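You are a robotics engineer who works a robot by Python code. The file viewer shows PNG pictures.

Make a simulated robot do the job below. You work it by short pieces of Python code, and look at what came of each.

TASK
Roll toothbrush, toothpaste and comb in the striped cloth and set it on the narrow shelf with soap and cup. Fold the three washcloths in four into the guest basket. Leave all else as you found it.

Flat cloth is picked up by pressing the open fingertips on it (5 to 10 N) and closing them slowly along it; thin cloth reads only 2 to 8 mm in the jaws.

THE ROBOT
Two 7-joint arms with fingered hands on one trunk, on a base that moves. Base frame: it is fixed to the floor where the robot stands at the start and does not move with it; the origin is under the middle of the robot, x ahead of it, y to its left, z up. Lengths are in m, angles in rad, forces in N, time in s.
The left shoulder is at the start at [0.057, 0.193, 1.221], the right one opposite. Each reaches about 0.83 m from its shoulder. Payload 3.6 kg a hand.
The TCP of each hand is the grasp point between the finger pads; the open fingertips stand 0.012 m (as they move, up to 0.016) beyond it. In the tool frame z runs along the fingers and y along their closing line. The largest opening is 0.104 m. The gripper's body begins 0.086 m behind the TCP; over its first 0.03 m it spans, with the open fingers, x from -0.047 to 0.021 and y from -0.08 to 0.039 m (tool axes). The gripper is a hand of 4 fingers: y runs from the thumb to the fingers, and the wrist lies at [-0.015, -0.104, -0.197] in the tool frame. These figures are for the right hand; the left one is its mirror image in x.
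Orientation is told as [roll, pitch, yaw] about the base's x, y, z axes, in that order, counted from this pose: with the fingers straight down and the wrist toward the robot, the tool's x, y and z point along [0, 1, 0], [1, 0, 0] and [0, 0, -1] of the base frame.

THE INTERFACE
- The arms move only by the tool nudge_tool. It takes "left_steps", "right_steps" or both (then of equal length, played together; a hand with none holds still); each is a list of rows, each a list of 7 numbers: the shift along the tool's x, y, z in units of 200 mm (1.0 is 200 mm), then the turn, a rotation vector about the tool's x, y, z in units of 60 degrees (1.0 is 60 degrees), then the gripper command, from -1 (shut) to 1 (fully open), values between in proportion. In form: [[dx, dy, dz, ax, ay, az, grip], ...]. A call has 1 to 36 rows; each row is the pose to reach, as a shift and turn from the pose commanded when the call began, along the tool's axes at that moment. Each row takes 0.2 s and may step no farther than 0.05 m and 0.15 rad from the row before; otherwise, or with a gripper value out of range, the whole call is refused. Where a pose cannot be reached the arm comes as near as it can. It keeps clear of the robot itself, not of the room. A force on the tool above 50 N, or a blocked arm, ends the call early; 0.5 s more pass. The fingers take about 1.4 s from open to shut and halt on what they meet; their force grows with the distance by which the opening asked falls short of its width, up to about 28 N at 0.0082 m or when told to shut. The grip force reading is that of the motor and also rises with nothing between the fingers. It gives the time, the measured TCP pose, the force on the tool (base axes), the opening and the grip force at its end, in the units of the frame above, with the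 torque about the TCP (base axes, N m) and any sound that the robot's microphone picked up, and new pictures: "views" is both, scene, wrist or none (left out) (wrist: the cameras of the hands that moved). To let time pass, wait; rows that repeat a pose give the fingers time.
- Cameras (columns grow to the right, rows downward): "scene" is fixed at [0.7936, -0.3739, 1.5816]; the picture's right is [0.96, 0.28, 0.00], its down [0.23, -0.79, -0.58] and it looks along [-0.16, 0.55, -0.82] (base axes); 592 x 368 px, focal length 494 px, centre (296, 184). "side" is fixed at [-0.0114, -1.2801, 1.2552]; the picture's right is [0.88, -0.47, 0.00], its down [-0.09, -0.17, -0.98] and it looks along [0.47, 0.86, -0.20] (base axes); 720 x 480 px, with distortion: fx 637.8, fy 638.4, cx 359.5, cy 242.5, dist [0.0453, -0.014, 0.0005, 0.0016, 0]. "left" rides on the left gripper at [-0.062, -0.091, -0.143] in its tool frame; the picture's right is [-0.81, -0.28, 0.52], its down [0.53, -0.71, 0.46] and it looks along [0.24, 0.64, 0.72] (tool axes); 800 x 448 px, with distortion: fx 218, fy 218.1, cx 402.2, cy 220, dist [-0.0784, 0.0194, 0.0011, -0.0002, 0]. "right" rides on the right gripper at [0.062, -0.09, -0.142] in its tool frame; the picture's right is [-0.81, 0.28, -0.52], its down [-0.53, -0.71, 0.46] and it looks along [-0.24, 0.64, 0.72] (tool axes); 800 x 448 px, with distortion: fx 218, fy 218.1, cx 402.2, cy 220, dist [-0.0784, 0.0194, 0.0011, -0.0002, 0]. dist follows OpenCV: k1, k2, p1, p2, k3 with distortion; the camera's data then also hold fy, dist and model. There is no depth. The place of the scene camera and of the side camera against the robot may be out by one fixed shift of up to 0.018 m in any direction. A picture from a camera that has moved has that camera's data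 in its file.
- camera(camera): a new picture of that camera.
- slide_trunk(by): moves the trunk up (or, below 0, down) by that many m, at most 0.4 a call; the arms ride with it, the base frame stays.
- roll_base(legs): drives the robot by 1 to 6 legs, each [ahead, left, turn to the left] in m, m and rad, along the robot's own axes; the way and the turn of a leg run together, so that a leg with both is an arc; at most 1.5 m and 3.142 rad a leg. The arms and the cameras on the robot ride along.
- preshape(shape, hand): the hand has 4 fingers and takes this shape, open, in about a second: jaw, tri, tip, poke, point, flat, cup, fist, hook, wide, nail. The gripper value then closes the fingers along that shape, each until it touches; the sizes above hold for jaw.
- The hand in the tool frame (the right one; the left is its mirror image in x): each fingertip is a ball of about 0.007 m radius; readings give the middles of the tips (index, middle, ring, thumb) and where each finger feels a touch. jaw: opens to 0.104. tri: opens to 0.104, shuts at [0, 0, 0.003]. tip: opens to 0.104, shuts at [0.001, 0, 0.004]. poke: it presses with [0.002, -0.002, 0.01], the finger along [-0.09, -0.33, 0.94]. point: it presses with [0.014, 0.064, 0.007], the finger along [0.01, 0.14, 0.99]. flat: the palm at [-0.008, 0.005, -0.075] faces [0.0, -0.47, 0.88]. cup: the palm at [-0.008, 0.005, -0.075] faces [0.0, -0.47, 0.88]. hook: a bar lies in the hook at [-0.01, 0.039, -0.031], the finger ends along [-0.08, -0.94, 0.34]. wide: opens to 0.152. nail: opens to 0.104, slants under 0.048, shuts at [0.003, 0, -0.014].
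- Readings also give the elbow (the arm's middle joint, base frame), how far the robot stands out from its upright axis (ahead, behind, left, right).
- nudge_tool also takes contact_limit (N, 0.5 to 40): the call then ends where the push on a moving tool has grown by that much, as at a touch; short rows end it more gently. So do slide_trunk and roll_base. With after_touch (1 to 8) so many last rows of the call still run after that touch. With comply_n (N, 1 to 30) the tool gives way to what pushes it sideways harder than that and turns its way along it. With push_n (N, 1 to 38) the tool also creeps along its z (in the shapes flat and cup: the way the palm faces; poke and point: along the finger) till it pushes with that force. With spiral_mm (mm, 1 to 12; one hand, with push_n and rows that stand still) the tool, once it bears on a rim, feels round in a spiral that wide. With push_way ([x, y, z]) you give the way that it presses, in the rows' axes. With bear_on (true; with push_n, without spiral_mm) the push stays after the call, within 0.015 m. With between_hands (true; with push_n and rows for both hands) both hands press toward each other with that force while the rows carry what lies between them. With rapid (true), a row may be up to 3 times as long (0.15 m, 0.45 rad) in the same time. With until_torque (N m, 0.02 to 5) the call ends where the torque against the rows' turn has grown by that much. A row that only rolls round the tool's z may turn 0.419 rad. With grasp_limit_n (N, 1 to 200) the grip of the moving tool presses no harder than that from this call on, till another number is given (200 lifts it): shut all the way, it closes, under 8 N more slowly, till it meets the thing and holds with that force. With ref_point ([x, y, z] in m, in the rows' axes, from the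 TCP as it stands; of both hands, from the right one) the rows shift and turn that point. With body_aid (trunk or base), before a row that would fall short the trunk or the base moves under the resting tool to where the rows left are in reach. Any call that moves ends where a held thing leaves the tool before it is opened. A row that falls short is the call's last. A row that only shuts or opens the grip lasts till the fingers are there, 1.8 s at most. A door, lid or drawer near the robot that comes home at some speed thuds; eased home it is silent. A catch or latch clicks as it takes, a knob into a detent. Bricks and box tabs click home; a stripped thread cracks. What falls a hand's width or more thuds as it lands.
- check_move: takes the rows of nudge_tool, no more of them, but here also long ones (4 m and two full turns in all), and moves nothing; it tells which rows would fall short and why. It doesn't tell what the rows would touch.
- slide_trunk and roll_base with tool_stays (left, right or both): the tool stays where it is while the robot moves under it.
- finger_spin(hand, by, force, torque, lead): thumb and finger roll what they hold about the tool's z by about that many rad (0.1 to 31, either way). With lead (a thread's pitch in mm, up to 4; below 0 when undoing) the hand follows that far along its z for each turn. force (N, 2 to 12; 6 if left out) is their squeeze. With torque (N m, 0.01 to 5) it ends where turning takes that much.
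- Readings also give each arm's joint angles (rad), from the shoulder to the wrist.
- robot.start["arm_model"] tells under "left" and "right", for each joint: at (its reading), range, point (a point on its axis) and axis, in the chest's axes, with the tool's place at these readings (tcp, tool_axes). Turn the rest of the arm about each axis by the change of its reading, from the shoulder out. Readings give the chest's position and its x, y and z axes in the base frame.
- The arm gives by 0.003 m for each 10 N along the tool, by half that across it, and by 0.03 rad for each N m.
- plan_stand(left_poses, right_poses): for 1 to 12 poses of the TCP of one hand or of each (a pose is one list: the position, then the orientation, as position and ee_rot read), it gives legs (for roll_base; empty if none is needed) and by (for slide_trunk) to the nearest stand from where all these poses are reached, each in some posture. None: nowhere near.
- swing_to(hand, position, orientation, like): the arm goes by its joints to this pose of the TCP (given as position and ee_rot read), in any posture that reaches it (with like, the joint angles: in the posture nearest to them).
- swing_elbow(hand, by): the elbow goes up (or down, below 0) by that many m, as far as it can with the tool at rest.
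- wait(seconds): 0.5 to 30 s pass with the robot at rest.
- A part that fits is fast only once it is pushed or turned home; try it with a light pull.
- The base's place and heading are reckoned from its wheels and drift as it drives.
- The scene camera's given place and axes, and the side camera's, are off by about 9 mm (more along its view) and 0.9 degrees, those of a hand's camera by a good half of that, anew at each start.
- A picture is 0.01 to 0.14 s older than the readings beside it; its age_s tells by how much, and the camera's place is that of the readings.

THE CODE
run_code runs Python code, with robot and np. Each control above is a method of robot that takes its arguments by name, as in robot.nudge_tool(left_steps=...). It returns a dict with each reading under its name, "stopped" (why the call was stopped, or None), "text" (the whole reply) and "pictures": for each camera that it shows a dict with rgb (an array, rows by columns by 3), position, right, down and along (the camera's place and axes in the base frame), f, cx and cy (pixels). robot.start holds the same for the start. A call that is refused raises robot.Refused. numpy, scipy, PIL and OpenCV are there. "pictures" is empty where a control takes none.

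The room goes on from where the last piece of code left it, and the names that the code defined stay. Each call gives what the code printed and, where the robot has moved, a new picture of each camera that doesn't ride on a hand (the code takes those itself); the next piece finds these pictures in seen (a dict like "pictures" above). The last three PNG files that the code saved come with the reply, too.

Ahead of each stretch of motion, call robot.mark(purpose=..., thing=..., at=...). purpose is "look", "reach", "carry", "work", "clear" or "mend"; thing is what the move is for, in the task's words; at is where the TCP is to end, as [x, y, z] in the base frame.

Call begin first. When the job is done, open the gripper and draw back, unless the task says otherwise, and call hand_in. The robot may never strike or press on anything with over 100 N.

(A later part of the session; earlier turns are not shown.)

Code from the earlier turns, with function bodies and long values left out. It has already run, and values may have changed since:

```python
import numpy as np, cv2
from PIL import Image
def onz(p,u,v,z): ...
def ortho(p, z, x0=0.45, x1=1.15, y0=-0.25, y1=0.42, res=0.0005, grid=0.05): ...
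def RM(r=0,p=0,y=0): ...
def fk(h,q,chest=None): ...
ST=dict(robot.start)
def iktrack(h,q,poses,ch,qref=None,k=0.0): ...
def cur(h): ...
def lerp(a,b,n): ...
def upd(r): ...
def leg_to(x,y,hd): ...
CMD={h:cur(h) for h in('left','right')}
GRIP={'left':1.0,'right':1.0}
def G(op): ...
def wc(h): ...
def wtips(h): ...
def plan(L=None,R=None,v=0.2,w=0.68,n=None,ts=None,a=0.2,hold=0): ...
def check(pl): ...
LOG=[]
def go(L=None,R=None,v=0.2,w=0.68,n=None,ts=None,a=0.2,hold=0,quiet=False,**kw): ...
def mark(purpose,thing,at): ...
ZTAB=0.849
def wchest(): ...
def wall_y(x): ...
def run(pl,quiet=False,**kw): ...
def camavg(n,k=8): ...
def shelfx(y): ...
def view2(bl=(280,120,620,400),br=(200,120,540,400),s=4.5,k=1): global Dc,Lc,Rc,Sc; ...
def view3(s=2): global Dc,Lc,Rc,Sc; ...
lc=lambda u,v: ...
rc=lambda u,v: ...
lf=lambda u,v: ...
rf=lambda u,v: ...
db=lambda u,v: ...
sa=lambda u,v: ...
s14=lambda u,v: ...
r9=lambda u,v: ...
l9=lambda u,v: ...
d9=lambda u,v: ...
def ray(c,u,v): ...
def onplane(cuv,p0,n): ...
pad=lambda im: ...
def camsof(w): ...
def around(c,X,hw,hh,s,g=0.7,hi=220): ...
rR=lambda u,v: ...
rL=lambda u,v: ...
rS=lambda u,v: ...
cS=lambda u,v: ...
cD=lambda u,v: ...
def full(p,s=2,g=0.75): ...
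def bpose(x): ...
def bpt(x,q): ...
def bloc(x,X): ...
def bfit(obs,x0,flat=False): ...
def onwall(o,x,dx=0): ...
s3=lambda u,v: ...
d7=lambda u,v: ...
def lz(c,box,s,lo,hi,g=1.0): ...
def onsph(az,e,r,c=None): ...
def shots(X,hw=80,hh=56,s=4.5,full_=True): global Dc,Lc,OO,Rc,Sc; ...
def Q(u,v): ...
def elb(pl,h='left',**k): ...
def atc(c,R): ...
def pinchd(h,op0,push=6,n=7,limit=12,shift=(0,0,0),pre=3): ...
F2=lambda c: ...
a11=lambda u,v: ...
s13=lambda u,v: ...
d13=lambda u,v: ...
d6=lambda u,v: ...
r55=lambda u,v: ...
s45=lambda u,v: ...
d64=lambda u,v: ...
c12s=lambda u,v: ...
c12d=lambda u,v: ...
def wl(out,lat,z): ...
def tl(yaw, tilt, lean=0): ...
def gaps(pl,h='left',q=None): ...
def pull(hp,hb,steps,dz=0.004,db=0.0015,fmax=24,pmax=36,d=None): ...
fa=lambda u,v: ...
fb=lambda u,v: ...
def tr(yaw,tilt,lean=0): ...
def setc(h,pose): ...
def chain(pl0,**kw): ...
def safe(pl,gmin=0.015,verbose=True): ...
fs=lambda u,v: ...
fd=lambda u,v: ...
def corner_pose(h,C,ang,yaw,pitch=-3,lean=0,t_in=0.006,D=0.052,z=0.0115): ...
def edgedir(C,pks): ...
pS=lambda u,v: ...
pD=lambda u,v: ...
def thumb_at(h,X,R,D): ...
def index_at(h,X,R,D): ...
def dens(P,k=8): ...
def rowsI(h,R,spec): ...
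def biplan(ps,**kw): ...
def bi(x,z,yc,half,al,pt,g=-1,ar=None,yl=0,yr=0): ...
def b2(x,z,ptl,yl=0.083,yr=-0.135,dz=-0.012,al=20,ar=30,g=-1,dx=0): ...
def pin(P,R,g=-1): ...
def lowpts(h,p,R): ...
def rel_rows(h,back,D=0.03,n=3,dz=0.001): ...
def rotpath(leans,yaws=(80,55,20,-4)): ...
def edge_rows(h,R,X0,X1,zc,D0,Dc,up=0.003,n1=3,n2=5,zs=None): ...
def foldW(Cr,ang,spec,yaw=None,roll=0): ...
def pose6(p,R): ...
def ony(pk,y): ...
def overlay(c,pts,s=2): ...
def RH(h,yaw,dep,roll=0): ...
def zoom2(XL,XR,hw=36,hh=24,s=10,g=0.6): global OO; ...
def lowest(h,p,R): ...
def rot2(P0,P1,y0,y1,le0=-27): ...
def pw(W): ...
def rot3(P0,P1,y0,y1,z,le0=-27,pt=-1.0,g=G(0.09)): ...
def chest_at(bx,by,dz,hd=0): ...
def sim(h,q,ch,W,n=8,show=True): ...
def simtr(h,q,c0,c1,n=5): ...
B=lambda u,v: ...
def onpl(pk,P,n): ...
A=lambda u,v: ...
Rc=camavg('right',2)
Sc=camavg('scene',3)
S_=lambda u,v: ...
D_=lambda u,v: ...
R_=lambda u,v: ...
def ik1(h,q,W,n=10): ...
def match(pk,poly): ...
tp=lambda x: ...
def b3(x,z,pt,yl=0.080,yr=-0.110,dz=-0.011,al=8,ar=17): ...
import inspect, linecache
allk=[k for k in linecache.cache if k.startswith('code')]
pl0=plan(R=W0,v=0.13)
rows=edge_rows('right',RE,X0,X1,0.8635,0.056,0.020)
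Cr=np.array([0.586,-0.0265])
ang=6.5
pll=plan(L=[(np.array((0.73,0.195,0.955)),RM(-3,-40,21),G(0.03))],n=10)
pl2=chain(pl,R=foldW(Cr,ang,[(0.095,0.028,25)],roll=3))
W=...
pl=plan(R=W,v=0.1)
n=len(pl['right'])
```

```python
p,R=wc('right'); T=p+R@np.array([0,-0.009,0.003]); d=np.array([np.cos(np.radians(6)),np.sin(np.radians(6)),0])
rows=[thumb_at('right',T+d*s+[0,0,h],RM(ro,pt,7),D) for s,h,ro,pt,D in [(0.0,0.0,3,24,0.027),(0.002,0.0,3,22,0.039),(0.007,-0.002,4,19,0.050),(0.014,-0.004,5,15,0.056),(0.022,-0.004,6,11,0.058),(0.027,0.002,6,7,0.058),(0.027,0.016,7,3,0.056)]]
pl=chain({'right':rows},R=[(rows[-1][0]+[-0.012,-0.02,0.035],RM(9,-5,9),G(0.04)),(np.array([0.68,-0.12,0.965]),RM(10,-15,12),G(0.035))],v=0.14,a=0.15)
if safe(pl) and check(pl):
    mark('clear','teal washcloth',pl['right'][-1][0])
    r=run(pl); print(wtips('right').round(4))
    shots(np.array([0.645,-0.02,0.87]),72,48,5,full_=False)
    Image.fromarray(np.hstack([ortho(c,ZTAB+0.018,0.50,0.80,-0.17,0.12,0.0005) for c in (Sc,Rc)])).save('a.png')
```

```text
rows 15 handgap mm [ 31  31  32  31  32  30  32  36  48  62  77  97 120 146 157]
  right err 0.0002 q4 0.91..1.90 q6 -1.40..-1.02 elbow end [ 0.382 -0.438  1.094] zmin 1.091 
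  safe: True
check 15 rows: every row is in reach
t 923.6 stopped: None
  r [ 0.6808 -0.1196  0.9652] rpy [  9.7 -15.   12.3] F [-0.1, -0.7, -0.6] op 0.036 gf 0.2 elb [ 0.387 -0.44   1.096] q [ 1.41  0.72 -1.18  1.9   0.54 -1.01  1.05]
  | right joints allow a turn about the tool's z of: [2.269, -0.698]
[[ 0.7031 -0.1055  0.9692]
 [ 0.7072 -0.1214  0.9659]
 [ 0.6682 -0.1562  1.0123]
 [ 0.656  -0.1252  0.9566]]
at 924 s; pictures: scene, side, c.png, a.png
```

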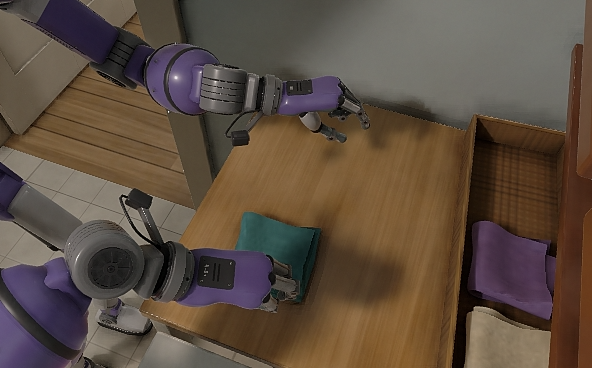

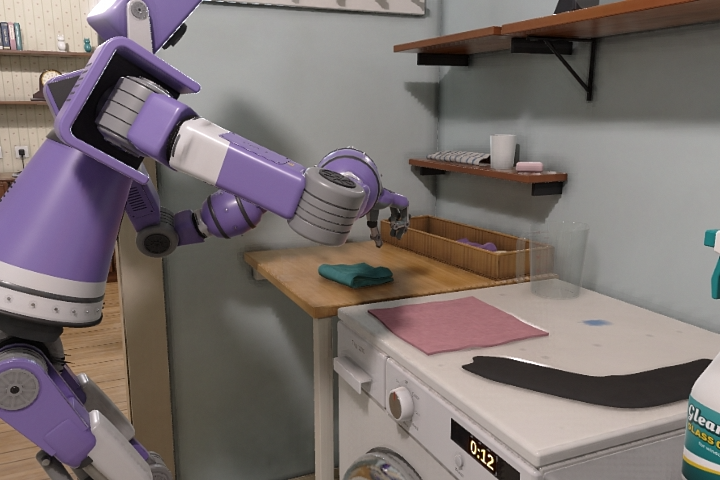

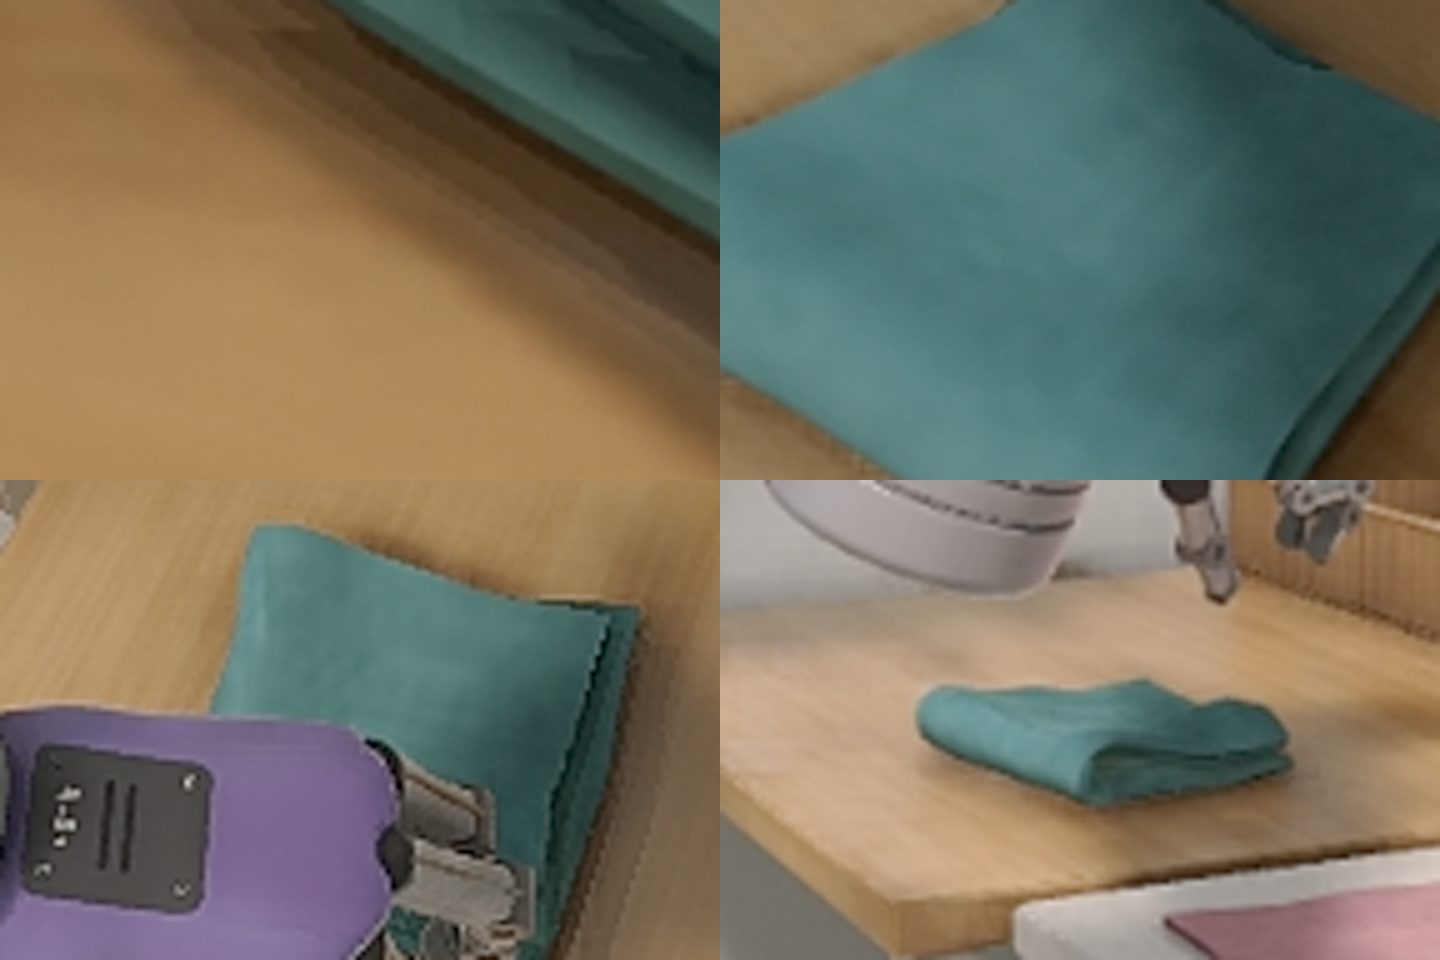

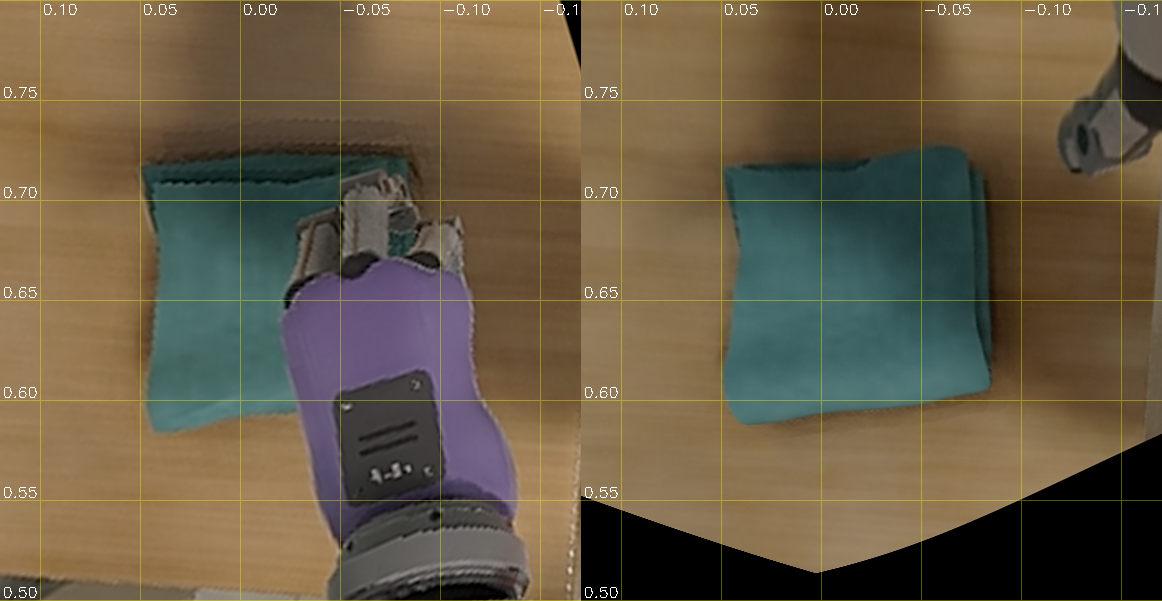

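```python
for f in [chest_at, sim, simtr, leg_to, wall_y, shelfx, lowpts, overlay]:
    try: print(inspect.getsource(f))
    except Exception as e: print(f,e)
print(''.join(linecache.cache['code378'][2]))
Image.fromarray(np.hstack([ortho(Sc,z,0.90,1.14,-0.2,0.40,0.0008) for z in (0.870,)])).save('a.png')
Image.fromarray(lz(Sc,(455,100,592,368),4,10,200,0.7)).save('b.png')
```

```text
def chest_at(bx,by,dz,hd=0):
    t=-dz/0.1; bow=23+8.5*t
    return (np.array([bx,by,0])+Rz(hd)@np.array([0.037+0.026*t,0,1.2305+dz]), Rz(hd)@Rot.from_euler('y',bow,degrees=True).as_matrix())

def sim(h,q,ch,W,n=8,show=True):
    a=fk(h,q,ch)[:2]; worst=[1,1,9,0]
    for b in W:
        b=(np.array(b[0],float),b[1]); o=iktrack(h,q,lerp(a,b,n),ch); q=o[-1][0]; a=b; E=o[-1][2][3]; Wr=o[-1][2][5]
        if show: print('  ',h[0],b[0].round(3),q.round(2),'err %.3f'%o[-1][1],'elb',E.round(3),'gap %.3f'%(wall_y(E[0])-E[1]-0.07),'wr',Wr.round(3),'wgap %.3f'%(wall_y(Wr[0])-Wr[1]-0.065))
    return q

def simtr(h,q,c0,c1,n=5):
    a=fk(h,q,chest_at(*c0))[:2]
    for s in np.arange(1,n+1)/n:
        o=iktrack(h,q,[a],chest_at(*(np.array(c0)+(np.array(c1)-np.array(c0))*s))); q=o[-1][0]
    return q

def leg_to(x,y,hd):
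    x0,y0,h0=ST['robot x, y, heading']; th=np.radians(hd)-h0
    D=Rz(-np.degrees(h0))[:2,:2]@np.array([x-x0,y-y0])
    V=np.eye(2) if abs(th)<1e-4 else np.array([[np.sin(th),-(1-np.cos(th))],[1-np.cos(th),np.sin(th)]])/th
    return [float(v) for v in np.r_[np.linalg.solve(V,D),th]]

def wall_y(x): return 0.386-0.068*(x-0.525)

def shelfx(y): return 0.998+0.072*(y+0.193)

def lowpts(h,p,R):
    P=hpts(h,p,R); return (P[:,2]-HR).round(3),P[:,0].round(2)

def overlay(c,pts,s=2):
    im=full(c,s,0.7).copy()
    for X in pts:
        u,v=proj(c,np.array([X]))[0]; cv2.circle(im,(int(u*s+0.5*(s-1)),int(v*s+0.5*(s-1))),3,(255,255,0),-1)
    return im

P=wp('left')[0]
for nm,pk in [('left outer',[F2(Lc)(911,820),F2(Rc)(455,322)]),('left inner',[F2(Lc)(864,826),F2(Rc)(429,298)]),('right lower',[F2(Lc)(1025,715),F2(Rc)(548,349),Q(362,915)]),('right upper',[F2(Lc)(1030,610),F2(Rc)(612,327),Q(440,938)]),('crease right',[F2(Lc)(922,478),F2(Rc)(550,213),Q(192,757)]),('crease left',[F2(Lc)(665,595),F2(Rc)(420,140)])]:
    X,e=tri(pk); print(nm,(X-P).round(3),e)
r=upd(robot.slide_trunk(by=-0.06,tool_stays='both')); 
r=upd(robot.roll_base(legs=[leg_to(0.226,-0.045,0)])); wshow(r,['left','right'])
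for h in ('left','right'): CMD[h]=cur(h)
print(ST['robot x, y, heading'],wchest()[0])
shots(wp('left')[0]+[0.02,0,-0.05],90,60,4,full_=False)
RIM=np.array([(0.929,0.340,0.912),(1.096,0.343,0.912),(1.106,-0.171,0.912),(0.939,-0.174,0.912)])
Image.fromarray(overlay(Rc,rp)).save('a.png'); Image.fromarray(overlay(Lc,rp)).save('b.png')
at 924 s; pictures: a.png, b.png
```

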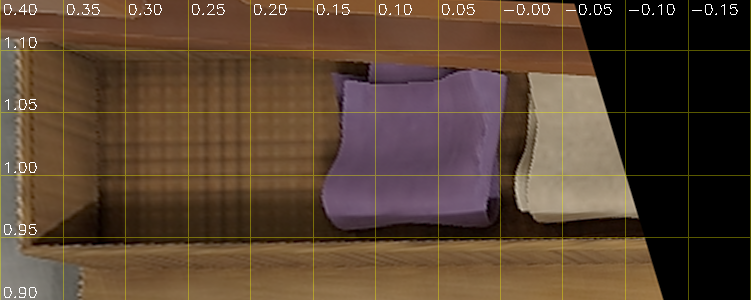

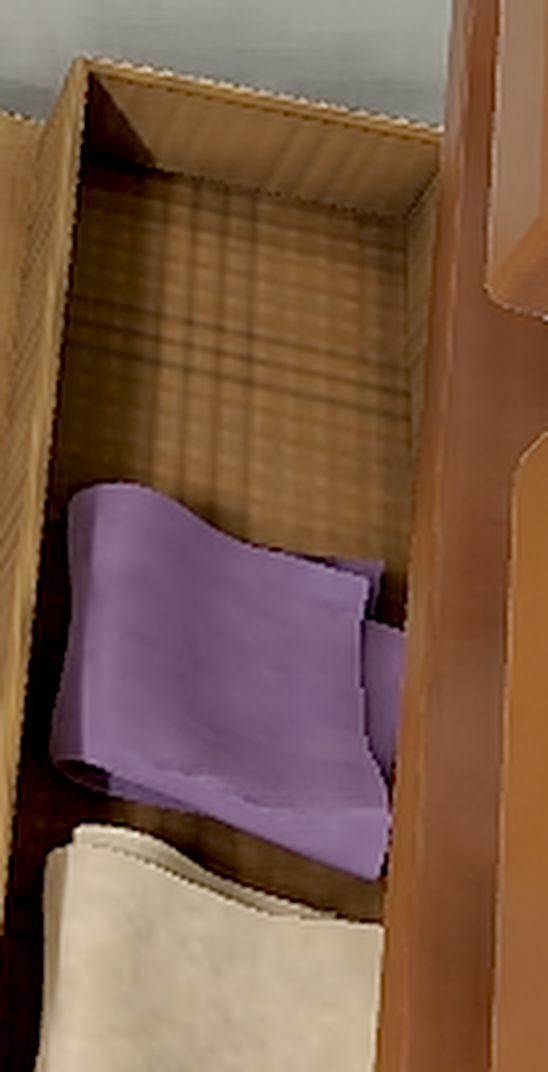

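```python
q0=np.array(ST['left_joint angles']); ch0=wchest()
for dl,by in [(0,-0.06),(6,-0.06),(6,-0.10)]:
    print('=== delta',dl,'by',by)
    yw=6.5+dl
    W=[(np.array([0.68,0.10,0.965]),RM(0,-26,17)),index_at('left',np.array([0.636,-0.014,0.87]),RM(0,-7,yw),0.076)[:2],index_at('left',np.array([0.501,-0.025,0.87]),RM(0,-44,yw),0.062)[:2],(np.array([0.575,0.03,1.005]),RM(2,-53,yw)),(np.array([0.755,0.16,1.055]),RM(2,-59,8))]
    q=sim('left',q0,ch0,W)
    q=simtr('left',q,(0.104,-0.06,0),(0.104,-0.06,-0.06))
    ch=chest_at(0.226,by,-0.06); y0=dl+1
    W=[((0.928,0.20,1.05),RM(0,-65,y0+3)),((0.992,0.22,0.997),RM(0,-68,y0)),((1.078,0.235,0.984),RM(0,-67,y0-4)),((1.078,0.235,0.963),RM(0,-62,y0-4)),((0.995,0.215,0.95),RM(0,-40,y0-2)),((0.974,0.213,0.919),RM(0,-25,y0)),((1.004,0.213,0.88),RM(0,-11,y0)),((1.047,0.213,0.88),RM(0,-26,y0))]
    q=sim('left',q,ch,W)
```

```text
=== delta 0 by -0.06
   l [0.68  0.1   0.965] [ 0.78  0.27 -0.46  2.01 -0.33 -1.42  0.74] err 0.000 elb [0.298 0.204 0.95 ] gap 0.128 wr [0.503 0.062 1.096] wgap 0.261
   l [ 0.598 -0.017  0.869] [ 0.68  0.12 -0.62  1.97 -0.25 -1.55  0.7 ] err 0.000 elb [0.27  0.153 0.929] gap 0.180 wr [ 0.469 -0.017  1.052] wgap 0.341
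   l [ 0.476 -0.027  0.851] [ 0.18  0.33 -0.98  2.06 -1.36 -1.15  1.4 ] err 0.000 elb [0.111 0.211 0.924] gap 0.134 wr [ 0.264 -0.036  0.921] wgap 0.374
   l [0.575 0.03  1.005] [ 0.44  0.37 -0.77  2.33 -1.   -1.17  1.  ] err 0.000 elb [0.195 0.225 0.926] gap 0.113 wr [0.355 0.013 1.041] wgap 0.319
   l [0.755 0.16  1.055] [ 0.82  0.54 -0.49  1.88 -0.63 -0.8   1.13] err 0.000 elb [0.297 0.281 0.982] gap 0.051 wr [0.533 0.137 1.067] wgap 0.183
   l [0.928 0.2   1.05 ] [ 1.01  0.61 -0.39  1.74 -0.52 -0.53  1.14] err 0.000 elb [0.45  0.302 0.947] gap 0.019 wr [0.705 0.199 1.039] wgap 0.109
   l [0.992 0.22  0.997] [ 1.07  0.29 -0.08  1.26 -0.94 -0.    1.23] err 0.000 elb [0.485 0.219 0.926] gap 0.100 wr [0.77  0.231 0.974] wgap 0.073
   l [1.078 0.235 0.984] [ 1.74  0.2   0.7   0.03 -1.06  0.64  0.43] err 0.011 elb [0.584 0.189 1.05 ] gap 0.123 wr [0.854 0.255 0.97 ] wgap 0.044
   l [1.078 0.235 0.963] [ 1.75  0.22  0.96  0.03 -1.37  0.57  0.46] err 0.011 elb [0.586 0.19  1.055] gap 0.122 wr [0.854 0.256 0.97 ] wgap 0.043
   l [0.995 0.215 0.95 ] [ 1.81  0.22  0.4   0.03 -2.08  0.32  1.69] err 0.080 elb [0.595 0.211 1.111] gap 0.100 wr [0.865 0.266 1.023] wgap 0.032
   l [0.974 0.213 0.919] [ 1.87  0.21 -0.64  0.03 -2.03  0.47  2.66] err 0.076 elb [0.604 0.179 1.125] gap 0.131 wr [0.876 0.249 1.056] wgap 0.048
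   l [1.004 0.213 0.88 ] [ 1.87  0.18 -1.02  0.03 -1.91  0.6   2.9 ] err 0.014 elb [0.605 0.163 1.117] gap 0.148 wr [0.88  0.229 1.054] wgap 0.068
   l [1.047 0.213 0.88 ] [ 1.8   0.17 -0.91  0.03 -1.73  0.26  2.63] err 0.004 elb [0.601 0.162 1.096] gap 0.148 wr [0.871 0.226 1.011] wgap 0.072
=== delta 6 by -0.06
   l [0.68  0.1   0.965] [ 0.78  0.27 -0.46  2.01 -0.33 -1.42  0.74] err 0.000 elb [0.298 0.204 0.95 ] gap 0.128 wr [0.503 0.062 1.096] wgap 0.261
   l [ 0.598 -0.021  0.869] [ 0.68  0.07 -0.63  1.93 -0.35 -1.59  0.77] err 0.000 elb [0.271 0.135 0.929] gap 0.198 wr [ 0.471 -0.034  1.052] wgap 0.359
   l [ 0.476 -0.029  0.851] [ 0.26  0.29 -1.07  2.01 -1.37 -1.33  1.41] err 0.000 elb [0.131 0.195 0.917] gap 0.147 wr [ 0.266 -0.06   0.921] wgap 0.399
   l [0.575 0.03  1.005] [ 0.5   0.33 -0.85  2.29 -1.08 -1.31  1.02] err 0.000 elb [0.211 0.211 0.924] gap 0.127 wr [ 0.358 -0.01   1.041] wgap 0.342
   l [0.755 0.16  1.055] [ 0.85  0.58 -0.54  1.88 -0.64 -0.83  1.18] err 0.000 elb [0.3  0.29 0.99] gap 0.041 wr [0.533 0.137 1.067] wgap 0.183
   l [0.928 0.2   1.05 ] [ 1.04  0.58 -0.45  1.75 -0.63 -0.69  1.2 ] err 0.000 elb [0.458 0.294 0.947] gap 0.026 wr [0.706 0.176 1.039] wgap 0.133
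   l [0.992 0.22  0.997] [ 1.08  0.35 -0.24  1.29 -1.26 -0.24  1.63] err 0.000 elb [0.485 0.232 0.931] gap 0.087 wr [0.77  0.208 0.974] wgap 0.096
   l [1.078 0.235 0.984] [ 1.7   0.36 -1.43  0.38 -1.57 -0.56  3.  ] err 0.002 elb [0.58  0.215 1.058] gap 0.097 wr [0.854 0.238 0.966] wgap 0.061
   l [1.078 0.235 0.963] [ 1.69  0.35 -1.42  0.37 -1.57 -0.47  3.  ] err 0.001 elb [0.581 0.213 1.057] gap 0.099 wr [0.854 0.238 0.964] wgap 0.061
   l [0.995 0.215 0.95 ] [ 1.73  0.77 -1.45  1.3  -0.03 -0.6   1.53] err 0.000 elb [0.528 0.329 1.086] gap -0.014 wr [0.788 0.212 1.034] wgap 0.091
   l [0.974 0.213 0.919] [ 1.86  0.76 -1.6   1.28  0.45 -0.68  1.26] err 0.000 elb [0.538 0.325 1.112] gap -0.010 wr [0.796 0.206 1.054] wgap 0.096
   l [1.004 0.213 0.88 ] [ 1.9   0.48 -1.66  0.72  1.12 -0.61  0.65] err 0.000 elb [0.583 0.25  1.113] gap 0.062 wr [0.863 0.211 1.054] wgap 0.087
   l [1.047 0.213 0.88 ] [ 1.83  0.38 -1.66  0.54  0.72 -0.33  0.99] err 0.000 elb [0.588 0.222 1.089] gap 0.090 wr [0.866 0.206 1.011] wgap 0.092
=== delta 6 by -0.1
   l [0.68  0.1   0.965] [ 0.78  0.27 -0.46  2.01 -0.33 -1.42  0.74] err 0.000 elb [0.298 0.204 0.95 ] gap 0.128 wr [0.503 0.062 1.096] wgap 0.261
   l [ 0.598 -0.021  0.869] [ 0.68  0.07 -0.63  1.93 -0.35 -1.59  0.77] err 0.000 elb [0.271 0.135 0.929] gap 0.198 wr [ 0.471 -0.034  1.052] wgap 0.359
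   l [ 0.476 -0.029  0.851] [ 0.26  0.29 -1.07  2.01 -1.37 -1.33  1.41] err 0.000 elb [0.131 0.195 0.917] gap 0.147 wr [ 0.266 -0.06   0.921] wgap 0.399
   l [0.575 0.03  1.005] [ 0.5   0.33 -0.85  2.29 -1.08 -1.31  1.02] err 0.000 elb [0.211 0.211 0.924] gap 0.127 wr [ 0.358 -0.01   1.041] wgap 0.342
   l [0.755 0.16  1.055] [ 0.85  0.58 -0.54  1.88 -0.64 -0.83  1.18] err 0.000 elb [0.3  0.29 0.99] gap 0.041 wr [0.533 0.137 1.067] wgap 0.183
   l [0.928 0.2   1.05 ] [ 1.01  0.65 -0.4   1.72 -0.59 -0.61  1.23] err 0.000 elb [0.447 0.274 0.954] gap 0.048 wr [0.706 0.176 1.039] wgap 0.133
   l [0.992 0.22  0.997] [ 1.07  0.27 -0.    1.24 -1.28 -0.03  1.51] err 0.000 elb [0.486 0.176 0.926] gap 0.142 wr [0.77  0.208 0.974] wgap 0.096
   l [1.078 0.235 0.984] [ 1.6   0.08  0.82  0.42 -1.36  0.53  0.7 ] err 0.019 elb [0.585 0.172 1.071] gap 0.139 wr [0.852 0.229 0.973] wgap 0.069
   l [1.078 0.235 0.963] [ 1.6   0.08  0.83  0.42 -1.48  0.47  0.81] err 0.019 elb [0.585 0.171 1.069] gap 0.141 wr [0.852 0.229 0.972] wgap 0.070
   l [0.995 0.215 0.95 ] [ 1.2   0.23  0.08  1.24 -2.86  0.63  3.  ] err 0.004 elb [0.515 0.166 0.949] gap 0.150 wr [0.788 0.216 1.033] wgap 0.087
   l [0.974 0.213 0.919] [ 1.25  0.25  0.09  1.2  -2.86  0.9   3.  ] err 0.021 elb [0.525 0.172 0.963] gap 0.144 wr [0.795 0.227 1.051] wgap 0.075
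   l [1.004 0.213 0.88 ] [ 1.86  0.21 -0.14  0.03 -2.84  0.59  2.99] err 0.011 elb [0.602 0.152 1.129] gap 0.159 wr [0.875 0.214 1.054] wgap 0.083
   l [1.047 0.213 0.88 ] [ 1.79  0.19 -0.16  0.03 -2.67  0.25  2.86] err 0.001 elb [0.6   0.148 1.106] gap 0.163 wr [0.867 0.206 1.012] wgap 0.092
at 924 s; pictures: none, as the robot has not moved
```

```python
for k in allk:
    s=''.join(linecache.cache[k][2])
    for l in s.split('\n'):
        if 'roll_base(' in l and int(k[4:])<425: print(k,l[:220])
import collections
seen_=[]
for r_ in LOG:
    b=tuple(np.round(r_['robot x, y, heading'],3)); c=tuple(np.round(r_['chest position'],2))
    if not seen_ or np.linalg.norm(np.array(b)-seen_[-1])>0.01: seen_.append(b); print(r_['clock'],[float(x) for x in b],r_['stands out'],r_['chest position'])
S1=camavg('scene',2); D1=camavg('side',2)
Image.fromarray(full(D1,2,0.7)).save('a.png')
Image.fromarray(ortho(S1,0.04,-0.1,0.7,-0.35,0.5,0.001,0.1)).save('b.png')
```

```text
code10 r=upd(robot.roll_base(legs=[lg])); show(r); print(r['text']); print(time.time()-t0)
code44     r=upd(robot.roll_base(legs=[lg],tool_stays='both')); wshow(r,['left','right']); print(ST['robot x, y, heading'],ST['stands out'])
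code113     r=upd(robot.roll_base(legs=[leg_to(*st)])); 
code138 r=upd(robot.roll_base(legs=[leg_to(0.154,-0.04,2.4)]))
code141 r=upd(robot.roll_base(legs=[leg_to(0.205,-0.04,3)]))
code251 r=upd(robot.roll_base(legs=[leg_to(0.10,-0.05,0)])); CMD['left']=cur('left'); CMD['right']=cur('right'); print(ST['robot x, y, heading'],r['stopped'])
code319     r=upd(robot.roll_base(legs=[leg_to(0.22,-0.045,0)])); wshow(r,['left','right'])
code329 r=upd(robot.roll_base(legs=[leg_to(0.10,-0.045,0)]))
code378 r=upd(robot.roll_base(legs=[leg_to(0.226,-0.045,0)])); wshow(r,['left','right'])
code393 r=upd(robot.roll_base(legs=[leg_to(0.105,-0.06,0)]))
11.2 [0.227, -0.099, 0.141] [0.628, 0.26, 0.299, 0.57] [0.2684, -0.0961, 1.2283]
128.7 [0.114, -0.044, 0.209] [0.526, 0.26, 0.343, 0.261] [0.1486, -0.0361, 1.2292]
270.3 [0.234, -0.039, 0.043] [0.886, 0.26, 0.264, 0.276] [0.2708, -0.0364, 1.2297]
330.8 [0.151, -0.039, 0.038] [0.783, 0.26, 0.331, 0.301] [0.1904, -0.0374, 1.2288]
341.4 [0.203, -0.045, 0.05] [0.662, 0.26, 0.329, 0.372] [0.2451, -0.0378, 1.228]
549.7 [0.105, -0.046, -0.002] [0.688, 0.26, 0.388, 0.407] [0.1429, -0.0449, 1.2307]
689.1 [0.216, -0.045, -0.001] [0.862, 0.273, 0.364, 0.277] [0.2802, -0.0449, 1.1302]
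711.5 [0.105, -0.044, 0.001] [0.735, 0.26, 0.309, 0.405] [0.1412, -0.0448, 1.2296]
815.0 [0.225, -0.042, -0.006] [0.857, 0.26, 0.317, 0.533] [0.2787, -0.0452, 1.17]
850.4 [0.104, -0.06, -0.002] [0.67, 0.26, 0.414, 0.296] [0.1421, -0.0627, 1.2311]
at 924 s; pictures: a.png, b.png
```

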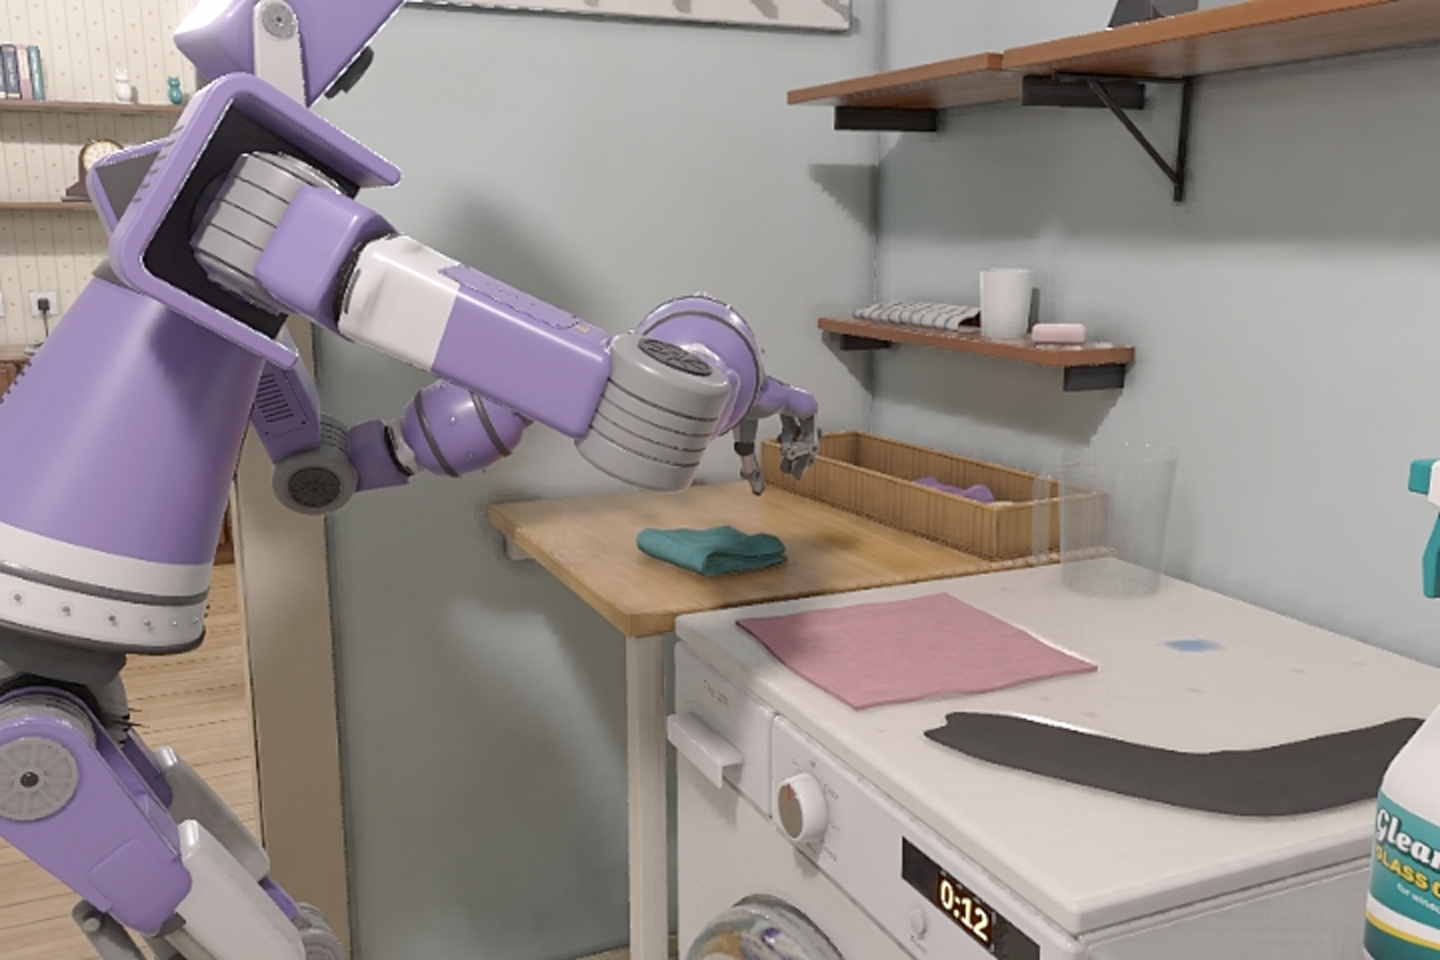

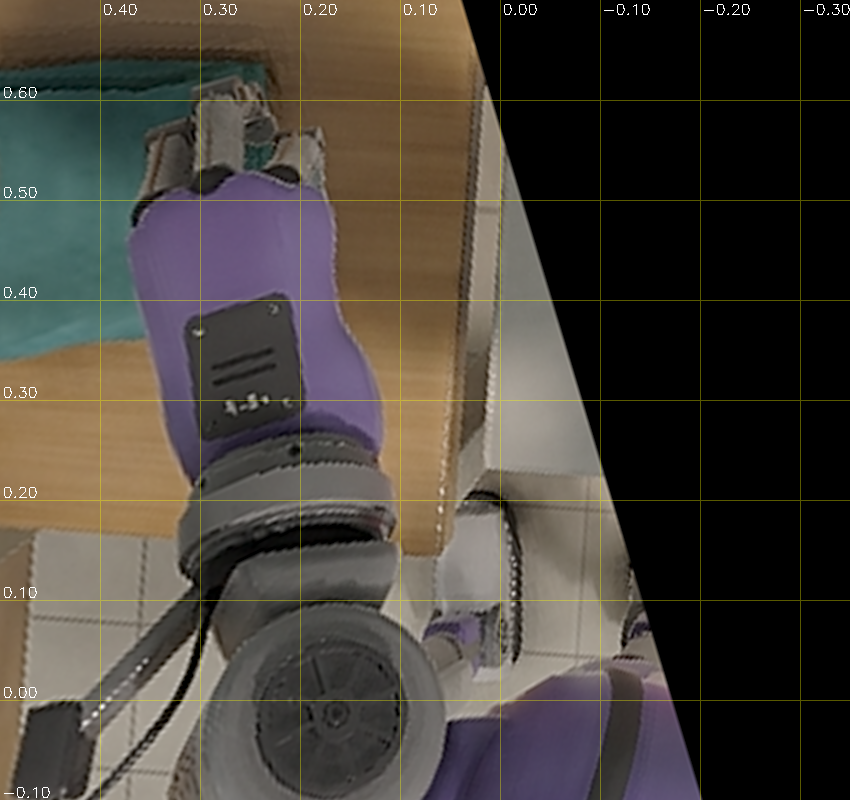

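```python
def evalpath(q,ch,W,n=8):
    a=fk('left',q,ch)[:2]; out=[]
    for b in W:
        b=(np.array(b[0],float),b[1]); o=iktrack('left',q,lerp(a,b,n),ch); q=o[-1][0]; a=b; out+=o
    Qs=np.array([x[0] for x in out]); E=np.array([x[2][3] for x in out]); Wr=np.array([x[2][5] for x in out])
    return dict(err=max(x[1] for x in out),gap=(wall_y(E[:,0])-E[:,1]-0.07).min(),wg=(wall_y(Wr[:,0])-Wr[:,1]-0.065).min(),ez=E[:,2].min(),q4=Qs[:,3].min(),q6=Qs[:,5].max(),dq=np.abs(np.diff(Qs,axis=0)).max())
for dl in (4,9):
  yw=6.5+dl
  W=[(np.array([0.68,0.10,0.965]),RM(0,-26,17)),index_at('left',np.array([0.636,-0.014,0.87]),RM(0,-7,yw),0.076)[:2],index_at('left',np.array([0.501,-0.025,0.87]),RM(0,-44,yw),0.062)[:2],(np.array([0.575,0.05,1.005]),RM(2,-53,yw)),(np.array([0.735,0.24,1.055]),RM(2,-59,22))]
  qa=sim('left',q0,ch0,W,show=False)
  for dz in (-0.03,-0.06):
    qb=simtr('left',qa,(0.104,-0.06,0),(0.104,-0.06,dz))
    for hd,by in [(-8,-0.06),(-8,-0.03),(-13,-0.06),(-13,-0.03)]:
        ch=chest_at(0.226,by,dz,hd); y0=dl+1
        W=[((0.928,0.20,1.05),RM(0,-65,y0+3)),((0.992,0.22,0.997),RM(0,-68,y0)),((1.075,0.228,0.984),RM(0,-67,y0-2)),((1.075,0.228,0.963),RM(0,-62,y0-2)),((0.995,0.215,0.95),RM(0,-40,y0-1)),((0.974,0.213,0.919),RM(0,-25,y0)),((1.004,0.213,0.88),RM(0,-11,y0)),((1.047,0.213,0.88),RM(0,-26,y0))]
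        print(dl,dz,hd,by,fk('left',qb,ch)[0].round(2),{k:round(float(v),3) for k,v in evalpath(qb,ch,W).items()})
print(onz(D1,1110/2,590/2,0.852),onz(D1,1035/2,560/2,0.88), onz(D1,680/2,622/2,0.85), onz(D1,1080/2,910/2,0.85))
```

```text
4 -0.03 -8 -0.06 [0.89 0.15 1.06] {'err': 0.047, 'gap': 0.015, 'wg': 0.062, 'ez': 0.954, 'q4': 0.55, 'q6': 0.909, 'dq': 0.496}
4 -0.03 -8 -0.03 [0.89 0.18 1.06] {'err': 0.0, 'gap': -0.021, 'wg': 0.067, 'ez': 0.957, 'q4': 0.631, 'q6': -0.114, 'dq': 0.732}
4 -0.03 -13 -0.06 [0.91 0.09 1.06] {'err': 0.043, 'gap': 0.005, 'wg': 0.063, 'ez': 0.948, 'q4': 0.735, 'q6': 0.96, 'dq': 0.604}
4 -0.03 -13 -0.03 [0.91 0.12 1.06] {'err': 0.0, 'gap': -0.027, 'wg': 0.067, 'ez': 0.958, 'q4': 0.798, 'q6': -0.188, 'dq': 0.573}
4 -0.06 -8 -0.06 [0.89 0.15 1.06] {'err': 0.056, 'gap': 0.008, 'wg': 0.059, 'ez': 0.912, 'q4': 0.788, 'q6': 1.016, 'dq': 0.621}
4 -0.06 -8 -0.03 [0.89 0.18 1.06] {'err': 0.145, 'gap': -0.007, 'wg': 0.047, 'ez': 0.896, 'q4': 0.791, 'q6': 1.018, 'dq': 0.682}
4 -0.06 -13 -0.06 [0.91 0.09 1.06] {'err': 0.023, 'gap': -0.001, 'wg': 0.06, 'ez': 0.92, 'q4': 0.922, 'q6': 1.066, 'dq': 0.627}
4 -0.06 -13 -0.03 [0.91 0.12 1.06] {'err': 0.0, 'gap': -0.038, 'wg': 0.067, 'ez': 0.93, 'q4': 0.973, 'q6': -0.123, 'dq': 0.667}
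9 -0.03 -8 -0.06 [0.89 0.15 1.06] {'err': 0.0, 'gap': 0.013, 'wg': 0.087, 'ez': 0.969, 'q4': 0.599, 'q6': -0.224, 'dq': 0.497}
9 -0.03 -8 -0.03 [0.89 0.18 1.06] {'err': 0.0, 'gap': 0.004, 'wg': 0.087, 'ez': 0.968, 'q4': 0.658, 'q6': -0.305, 'dq': 0.391}
9 -0.03 -13 -0.06 [0.91 0.09 1.06] {'err': 0.0, 'gap': 0.004, 'wg': 0.087, 'ez': 0.972, 'q4': 0.773, 'q6': -0.278, 'dq': 0.397}
9 -0.03 -13 -0.03 [0.91 0.12 1.06] {'err': 0.0, 'gap': -0.006, 'wg': 0.087, 'ez': 0.97, 'q4': 0.821, 'q6': -0.339, 'dq': 0.329}
9 -0.06 -8 -0.06 [0.89 0.15 1.06] {'err': 0.0, 'gap': 0.004, 'wg': 0.087, 'ez': 0.94, 'q4': 0.829, 'q6': -0.205, 'dq': 0.543}
9 -0.06 -8 -0.03 [0.89 0.18 1.06] {'err': 0.0, 'gap': -0.006, 'wg': 0.087, 'ez': 0.94, 'q4': 0.87, 'q6': -0.306, 'dq': 0.385}
9 -0.06 -13 -0.06 [0.91 0.09 1.06] {'err': 0.0, 'gap': -0.005, 'wg': 0.087, 'ez': 0.943, 'q4': 0.952, 'q6': -0.259, 'dq': 0.408}
9 -0.06 -13 -0.03 [0.91 0.12 1.06] {'err': 0.0, 'gap': -0.016, 'wg': 0.087, 'ez': 0.942, 'q4': 0.992, 'q6': -0.334, 'dq': 0.304}
[ 0.96300799 -0.32621812  0.852     ] [ 0.90383955 -0.27715306  0.88      ] [ 0.52119112 -0.20736908  0.85      ] [ 0.48618237 -0.77960529  0.85      ]
at 924 s; pictures: none, as the robot has not moved
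```

```python
for dl in (9,13):
  yw=6.5+dl
  W=[(np.array([0.68,0.10,0.965]),RM(0,-26,17)),index_at('left',np.array([0.636,-0.014,0.87]),RM(0,-7,yw),0.076)[:2],index_at('left',np.array([0.501,-0.025,0.87]),RM(0,-44,yw),0.062)[:2],(np.array([0.575,0.05,1.005]),RM(2,-53,yw)),(np.array([0.735,0.24,1.055]),RM(2,-59,24))]
  qa=sim('left',q0,ch0,W,show=(dl==9))
  for dz in (0,-0.035):
    qb=simtr('left',qa,(0.104,-0.06,0),(0.104,-0.06,dz))
    for hd,by in [(-10,-0.06),(-10,-0.085),(-15,-0.06),(-15,-0.085)]:
        ch=chest_at(0.226,by,dz,hd); y0=dl+1
        W=[((0.928,0.20,1.05),RM(0,-65,y0+3)),((0.992,0.22,0.997),RM(0,-68,y0)),((1.075,0.228,0.984),RM(0,-67,y0-2)),((1.075,0.228,0.963),RM(0,-62,y0-2)),((0.995,0.215,0.95),RM(0,-40,y0-1)),((0.974,0.213,0.919),RM(0,-25,y0)),((1.004,0.213,0.88),RM(0,-11,y0)),((1.047,0.213,0.88),RM(0,-26,y0))]
        print(dl,dz,hd,by,fk('left',qb,ch)[0].round(2),{k:round(float(v),3) for k,v in evalpath(qb,ch,W).items()})
        if (dl,dz,hd,by)==(9,-0.035,-10,-0.06): sim('left',qb,ch,W)
```

```text
l [0.68  0.1   0.965] [ 0.78  0.27 -0.46  2.01 -0.33 -1.42  0.74] err 0.000 elb [0.298 0.204 0.95 ] gap 0.128 wr [0.503 0.062 1.096] wgap 0.261
   l [ 0.599 -0.023  0.869] [ 0.69  0.04 -0.64  1.91 -0.39 -1.62  0.81] err 0.000 elb [0.272 0.126 0.929] gap 0.207 wr [ 0.472 -0.043  1.052] wgap 0.367
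   l [ 0.477 -0.031  0.851] [ 0.29  0.26 -1.1   1.98 -1.38 -1.4   1.42] err 0.000 elb [0.139 0.186 0.915] gap 0.156 wr [ 0.268 -0.073  0.921] wgap 0.411
   l [0.575 0.05  1.005] [ 0.52  0.37 -0.85  2.3  -1.08 -1.37  1.04] err 0.000 elb [0.216 0.223 0.928] gap 0.114 wr [ 3.600e-01 -1.000e-03  1.041e+00] wgap 0.333
   l [0.735 0.24  1.055] [ 0.8   0.61 -0.48  1.89 -0.74 -1.05  1.21] err 0.000 elb [0.288 0.299 0.99 ] gap 0.033 wr [0.528 0.157 1.067] wgap 0.164
9 0 -10 -0.06 [0.9  0.13 1.06] {'err': 0.001, 'gap': 0.003, 'wg': 0.087, 'ez': 0.992, 'q4': 0.201, 'q6': -0.315, 'dq': 0.521}
9 0 -10 -0.085 [0.9  0.1  1.06] {'err': 0.006, 'gap': 0.018, 'wg': 0.089, 'ez': 0.993, 'q4': 0.268, 'q6': -0.221, 'dq': 0.515}
9 0 -15 -0.06 [0.91 0.07 1.06] {'err': 0.0, 'gap': 0.012, 'wg': 0.087, 'ez': 0.993, 'q4': 0.575, 'q6': -0.294, 'dq': 0.371}
9 0 -15 -0.085 [0.91 0.04 1.06] {'err': 0.0, 'gap': 0.024, 'wg': 0.087, 'ez': 0.994, 'q4': 0.48, 'q6': -0.225, 'dq': 0.477}
9 -0.035 -10 -0.06 [0.9  0.13 1.06] {'err': 0.0, 'gap': 0.008, 'wg': 0.087, 'ez': 0.964, 'q4': 0.718, 'q6': -0.252, 'dq': 0.456}
   l [0.928 0.2   1.05 ] [ 0.8   0.76 -0.33  1.82 -0.74 -0.8   1.38] err 0.000 elb [0.462 0.305 0.977] gap 0.015 wr [0.707 0.165 1.039] wgap 0.144
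   l [0.992 0.22  0.997] [ 0.91  0.61 -0.3   1.37 -1.25 -0.49  1.84] err 0.000 elb [0.49  0.264 0.965] gap 0.054 wr [0.771 0.196 0.974] wgap 0.108
   l [1.075 0.228 0.984] [ 1.31  0.53 -0.6   0.72 -1.78 -0.45  2.55] err 0.000 elb [0.57  0.222 1.024] gap 0.091 wr [0.853 0.212 0.965] wgap 0.087
   l [1.075 0.228 0.963] [ 1.3   0.52 -0.54  0.72 -1.71 -0.37  2.44] err 0.000 elb [0.568 0.219 1.02 ] gap 0.094 wr [0.852 0.212 0.963] wgap 0.087
   l [0.995 0.215 0.95 ] [ 1.14  0.82 -0.64  1.4  -0.11 -0.68  1.14] err 0.000 elb [0.519 0.303 1.027] gap 0.014 wr [0.788 0.198 1.034] wgap 0.106
   l [0.974 0.213 0.919] [ 1.23  0.85 -0.73  1.39  0.26 -0.85  0.94] err 0.000 elb [0.529 0.307 1.045] gap 0.008 wr [0.796 0.197 1.054] wgap 0.106
   l [1.004 0.213 0.88 ] [ 1.46  0.67 -0.81  0.92  0.57 -0.84  0.59] err 0.000 elb [0.578 0.252 1.065] gap 0.060 wr [0.863 0.203 1.054] wgap 0.095
   l [1.047 0.213 0.88 ] [ 1.43  0.58 -0.79  0.78  0.24 -0.53  0.8 ] err 0.000 elb [0.582 0.23  1.051] gap 0.082 wr [0.867 0.197 1.011] wgap 0.101
9 -0.035 -10 -0.085 [0.9  0.1  1.06] {'err': 0.0, 'gap': 0.018, 'wg': 0.087, 'ez': 0.965, 'q4': 0.657, 'q6': -0.169, 'dq': 0.625}
9 -0.035 -15 -0.06 [0.91 0.07 1.06] {'err': 0.0, 'gap': -0.0, 'wg': 0.087, 'ez': 0.965, 'q4': 0.857, 'q6': -0.273, 'dq': 0.379}
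9 -0.035 -15 -0.085 [0.91 0.04 1.06] {'err': 0.0, 'gap': 0.012, 'wg': 0.087, 'ez': 0.966, 'q4': 0.804, 'q6': -0.223, 'dq': 0.466}
13 0 -10 -0.06 [0.9  0.13 1.06] {'err': 0.001, 'gap': 0.029, 'wg': 0.102, 'ez': 0.996, 'q4': 0.223, 'q6': -0.372, 'dq': 0.43}
13 0 -10 -0.085 [0.9  0.1  1.06] {'err': 0.082, 'gap': 0.041, 'wg': 0.097, 'ez': 0.997, 'q4': 0.035, 'q6': -0.055, 'dq': 1.015}
13 0 -15 -0.06 [0.91 0.07 1.06] {'err': 0.0, 'gap': 0.018, 'wg': 0.102, 'ez': 0.997, 'q4': 0.591, 'q6': -0.403, 'dq': 0.289}
13 0 -15 -0.085 [0.91 0.04 1.06] {'err': 0.0, 'gap': 0.03, 'wg': 0.102, 'ez': 0.997, 'q4': 0.515, 'q6': -0.347, 'dq': 0.322}
13 -0.035 -10 -0.06 [0.9  0.13 1.06] {'err': 0.0, 'gap': 0.022, 'wg': 0.102, 'ez': 0.968, 'q4': 0.728, 'q6': -0.376, 'dq': 0.318}
13 -0.035 -10 -0.085 [0.9  0.1  1.06] {'err': 0.0, 'gap': 0.033, 'wg': 0.102, 'ez': 0.969, 'q4': 0.677, 'q6': -0.317, 'dq': 0.371}
13 -0.035 -15 -0.06 [0.91 0.07 1.06] {'err': 0.0, 'gap': 0.01, 'wg': 0.102, 'ez': 0.969, 'q4': 0.868, 'q6': -0.405, 'dq': 0.281}
13 -0.035 -15 -0.085 [0.91 0.04 1.06] {'err': 0.0, 'gap': 0.022, 'wg': 0.102, 'ez': 0.97, 'q4': 0.823, 'q6': -0.347, 'dq': 0.322}
at 924 s; pictures: none, as the robot has not moved
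```

```python
YW=16.5
RS=RM(0,-7,YW); X0=np.array([0.636,-0.011])
Lw=[(np.array([0.68,0.10,0.965]),RM(0,-26,19),G(0.06)),index_at('left',np.r_[X0+[0.006,0.004],0.92],RS,0.1)]
Rw=[(np.array([0.665,-0.215,1.0]),RM(6,-28,14),G(0.035))]
pl=plan(L=Lw,v=0.18); n=len(pl['left']); pr=plan(R=Rw,n=7); pl['right']=pr['right']+[pr['right'][-1]]*(n-7)
if safe(pl) and check(pl):
    mark('reach','folded teal washcloth',index_at('left',np.r_[X0,0.87],RS,0.076)[0])
    r=run(pl,quiet=True)
    r=upd(robot.preshape(shape='tri',hand='left')); GRIP['left']=1.0; CMD['left']=cur('left')
    r=go(L=[index_at('left',np.r_[X0,0.886],RS,0.076)],n=5,quiet=True); print(ST['left_opening'],ST['left_ft_force'])
    r=go(L=[index_at('left',np.r_[X0,0.866],RS,0.076)],n=6,a=0,contact_limit=3.5); print(wtips('left').round(4))
    shots(np.array([0.63,-0.015,0.87]),72,48,5,full_=False)
```

```text
rows 10 handgap mm [155 148 135 123 113 103  85  62  48  44]
  left err 0.0002 q4 1.86..2.03 q6 -1.77..-1.01 elbow end [0.289 0.117 0.937] zmin 0.937 wall gap elbow 0.086 wrist 0.183
  right err 0.0002 q4 1.92..2.10 q6 -1.00..-0.76 elbow end [ 0.307 -0.514  1.121] zmin 1.097 
  safe: True
check 10 rows: every row is in reach
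0.0651 [0.4, 1.2, 0.8]
t 930.4 stopped: stopped in row 6 (left hand): the force on the tool changed by as much as was asked; the commanded pose now lies on the row's line, as far along as the tool got
  l [ 0.599  -0.0219  0.8696] rpy [-0.2 -7.7 16.5] F [-1.1, 0.3, 1.2] op 0.063 gf 0.0 elb [0.288 0.147 0.935] q [ 0.74  0.11 -0.71  1.92 -0.34 -1.65  0.91]
  | left joints allow a turn about the tool's z of: [4.363, -1.047]
  | stopped in row 6 (left hand): the force on the tool changed by as much as was asked; the commanded pose now lies on the row's line, as far along as the tool got
[[ 0.637  -0.0193  0.8697]
 [ 0.6331 -0.0017  0.8709]
 [ 0.5784 -0.0019  0.9225]
 [ 0.5624 -0.0334  0.8613]]
at 930 s; pictures: scene, side, c.png
```

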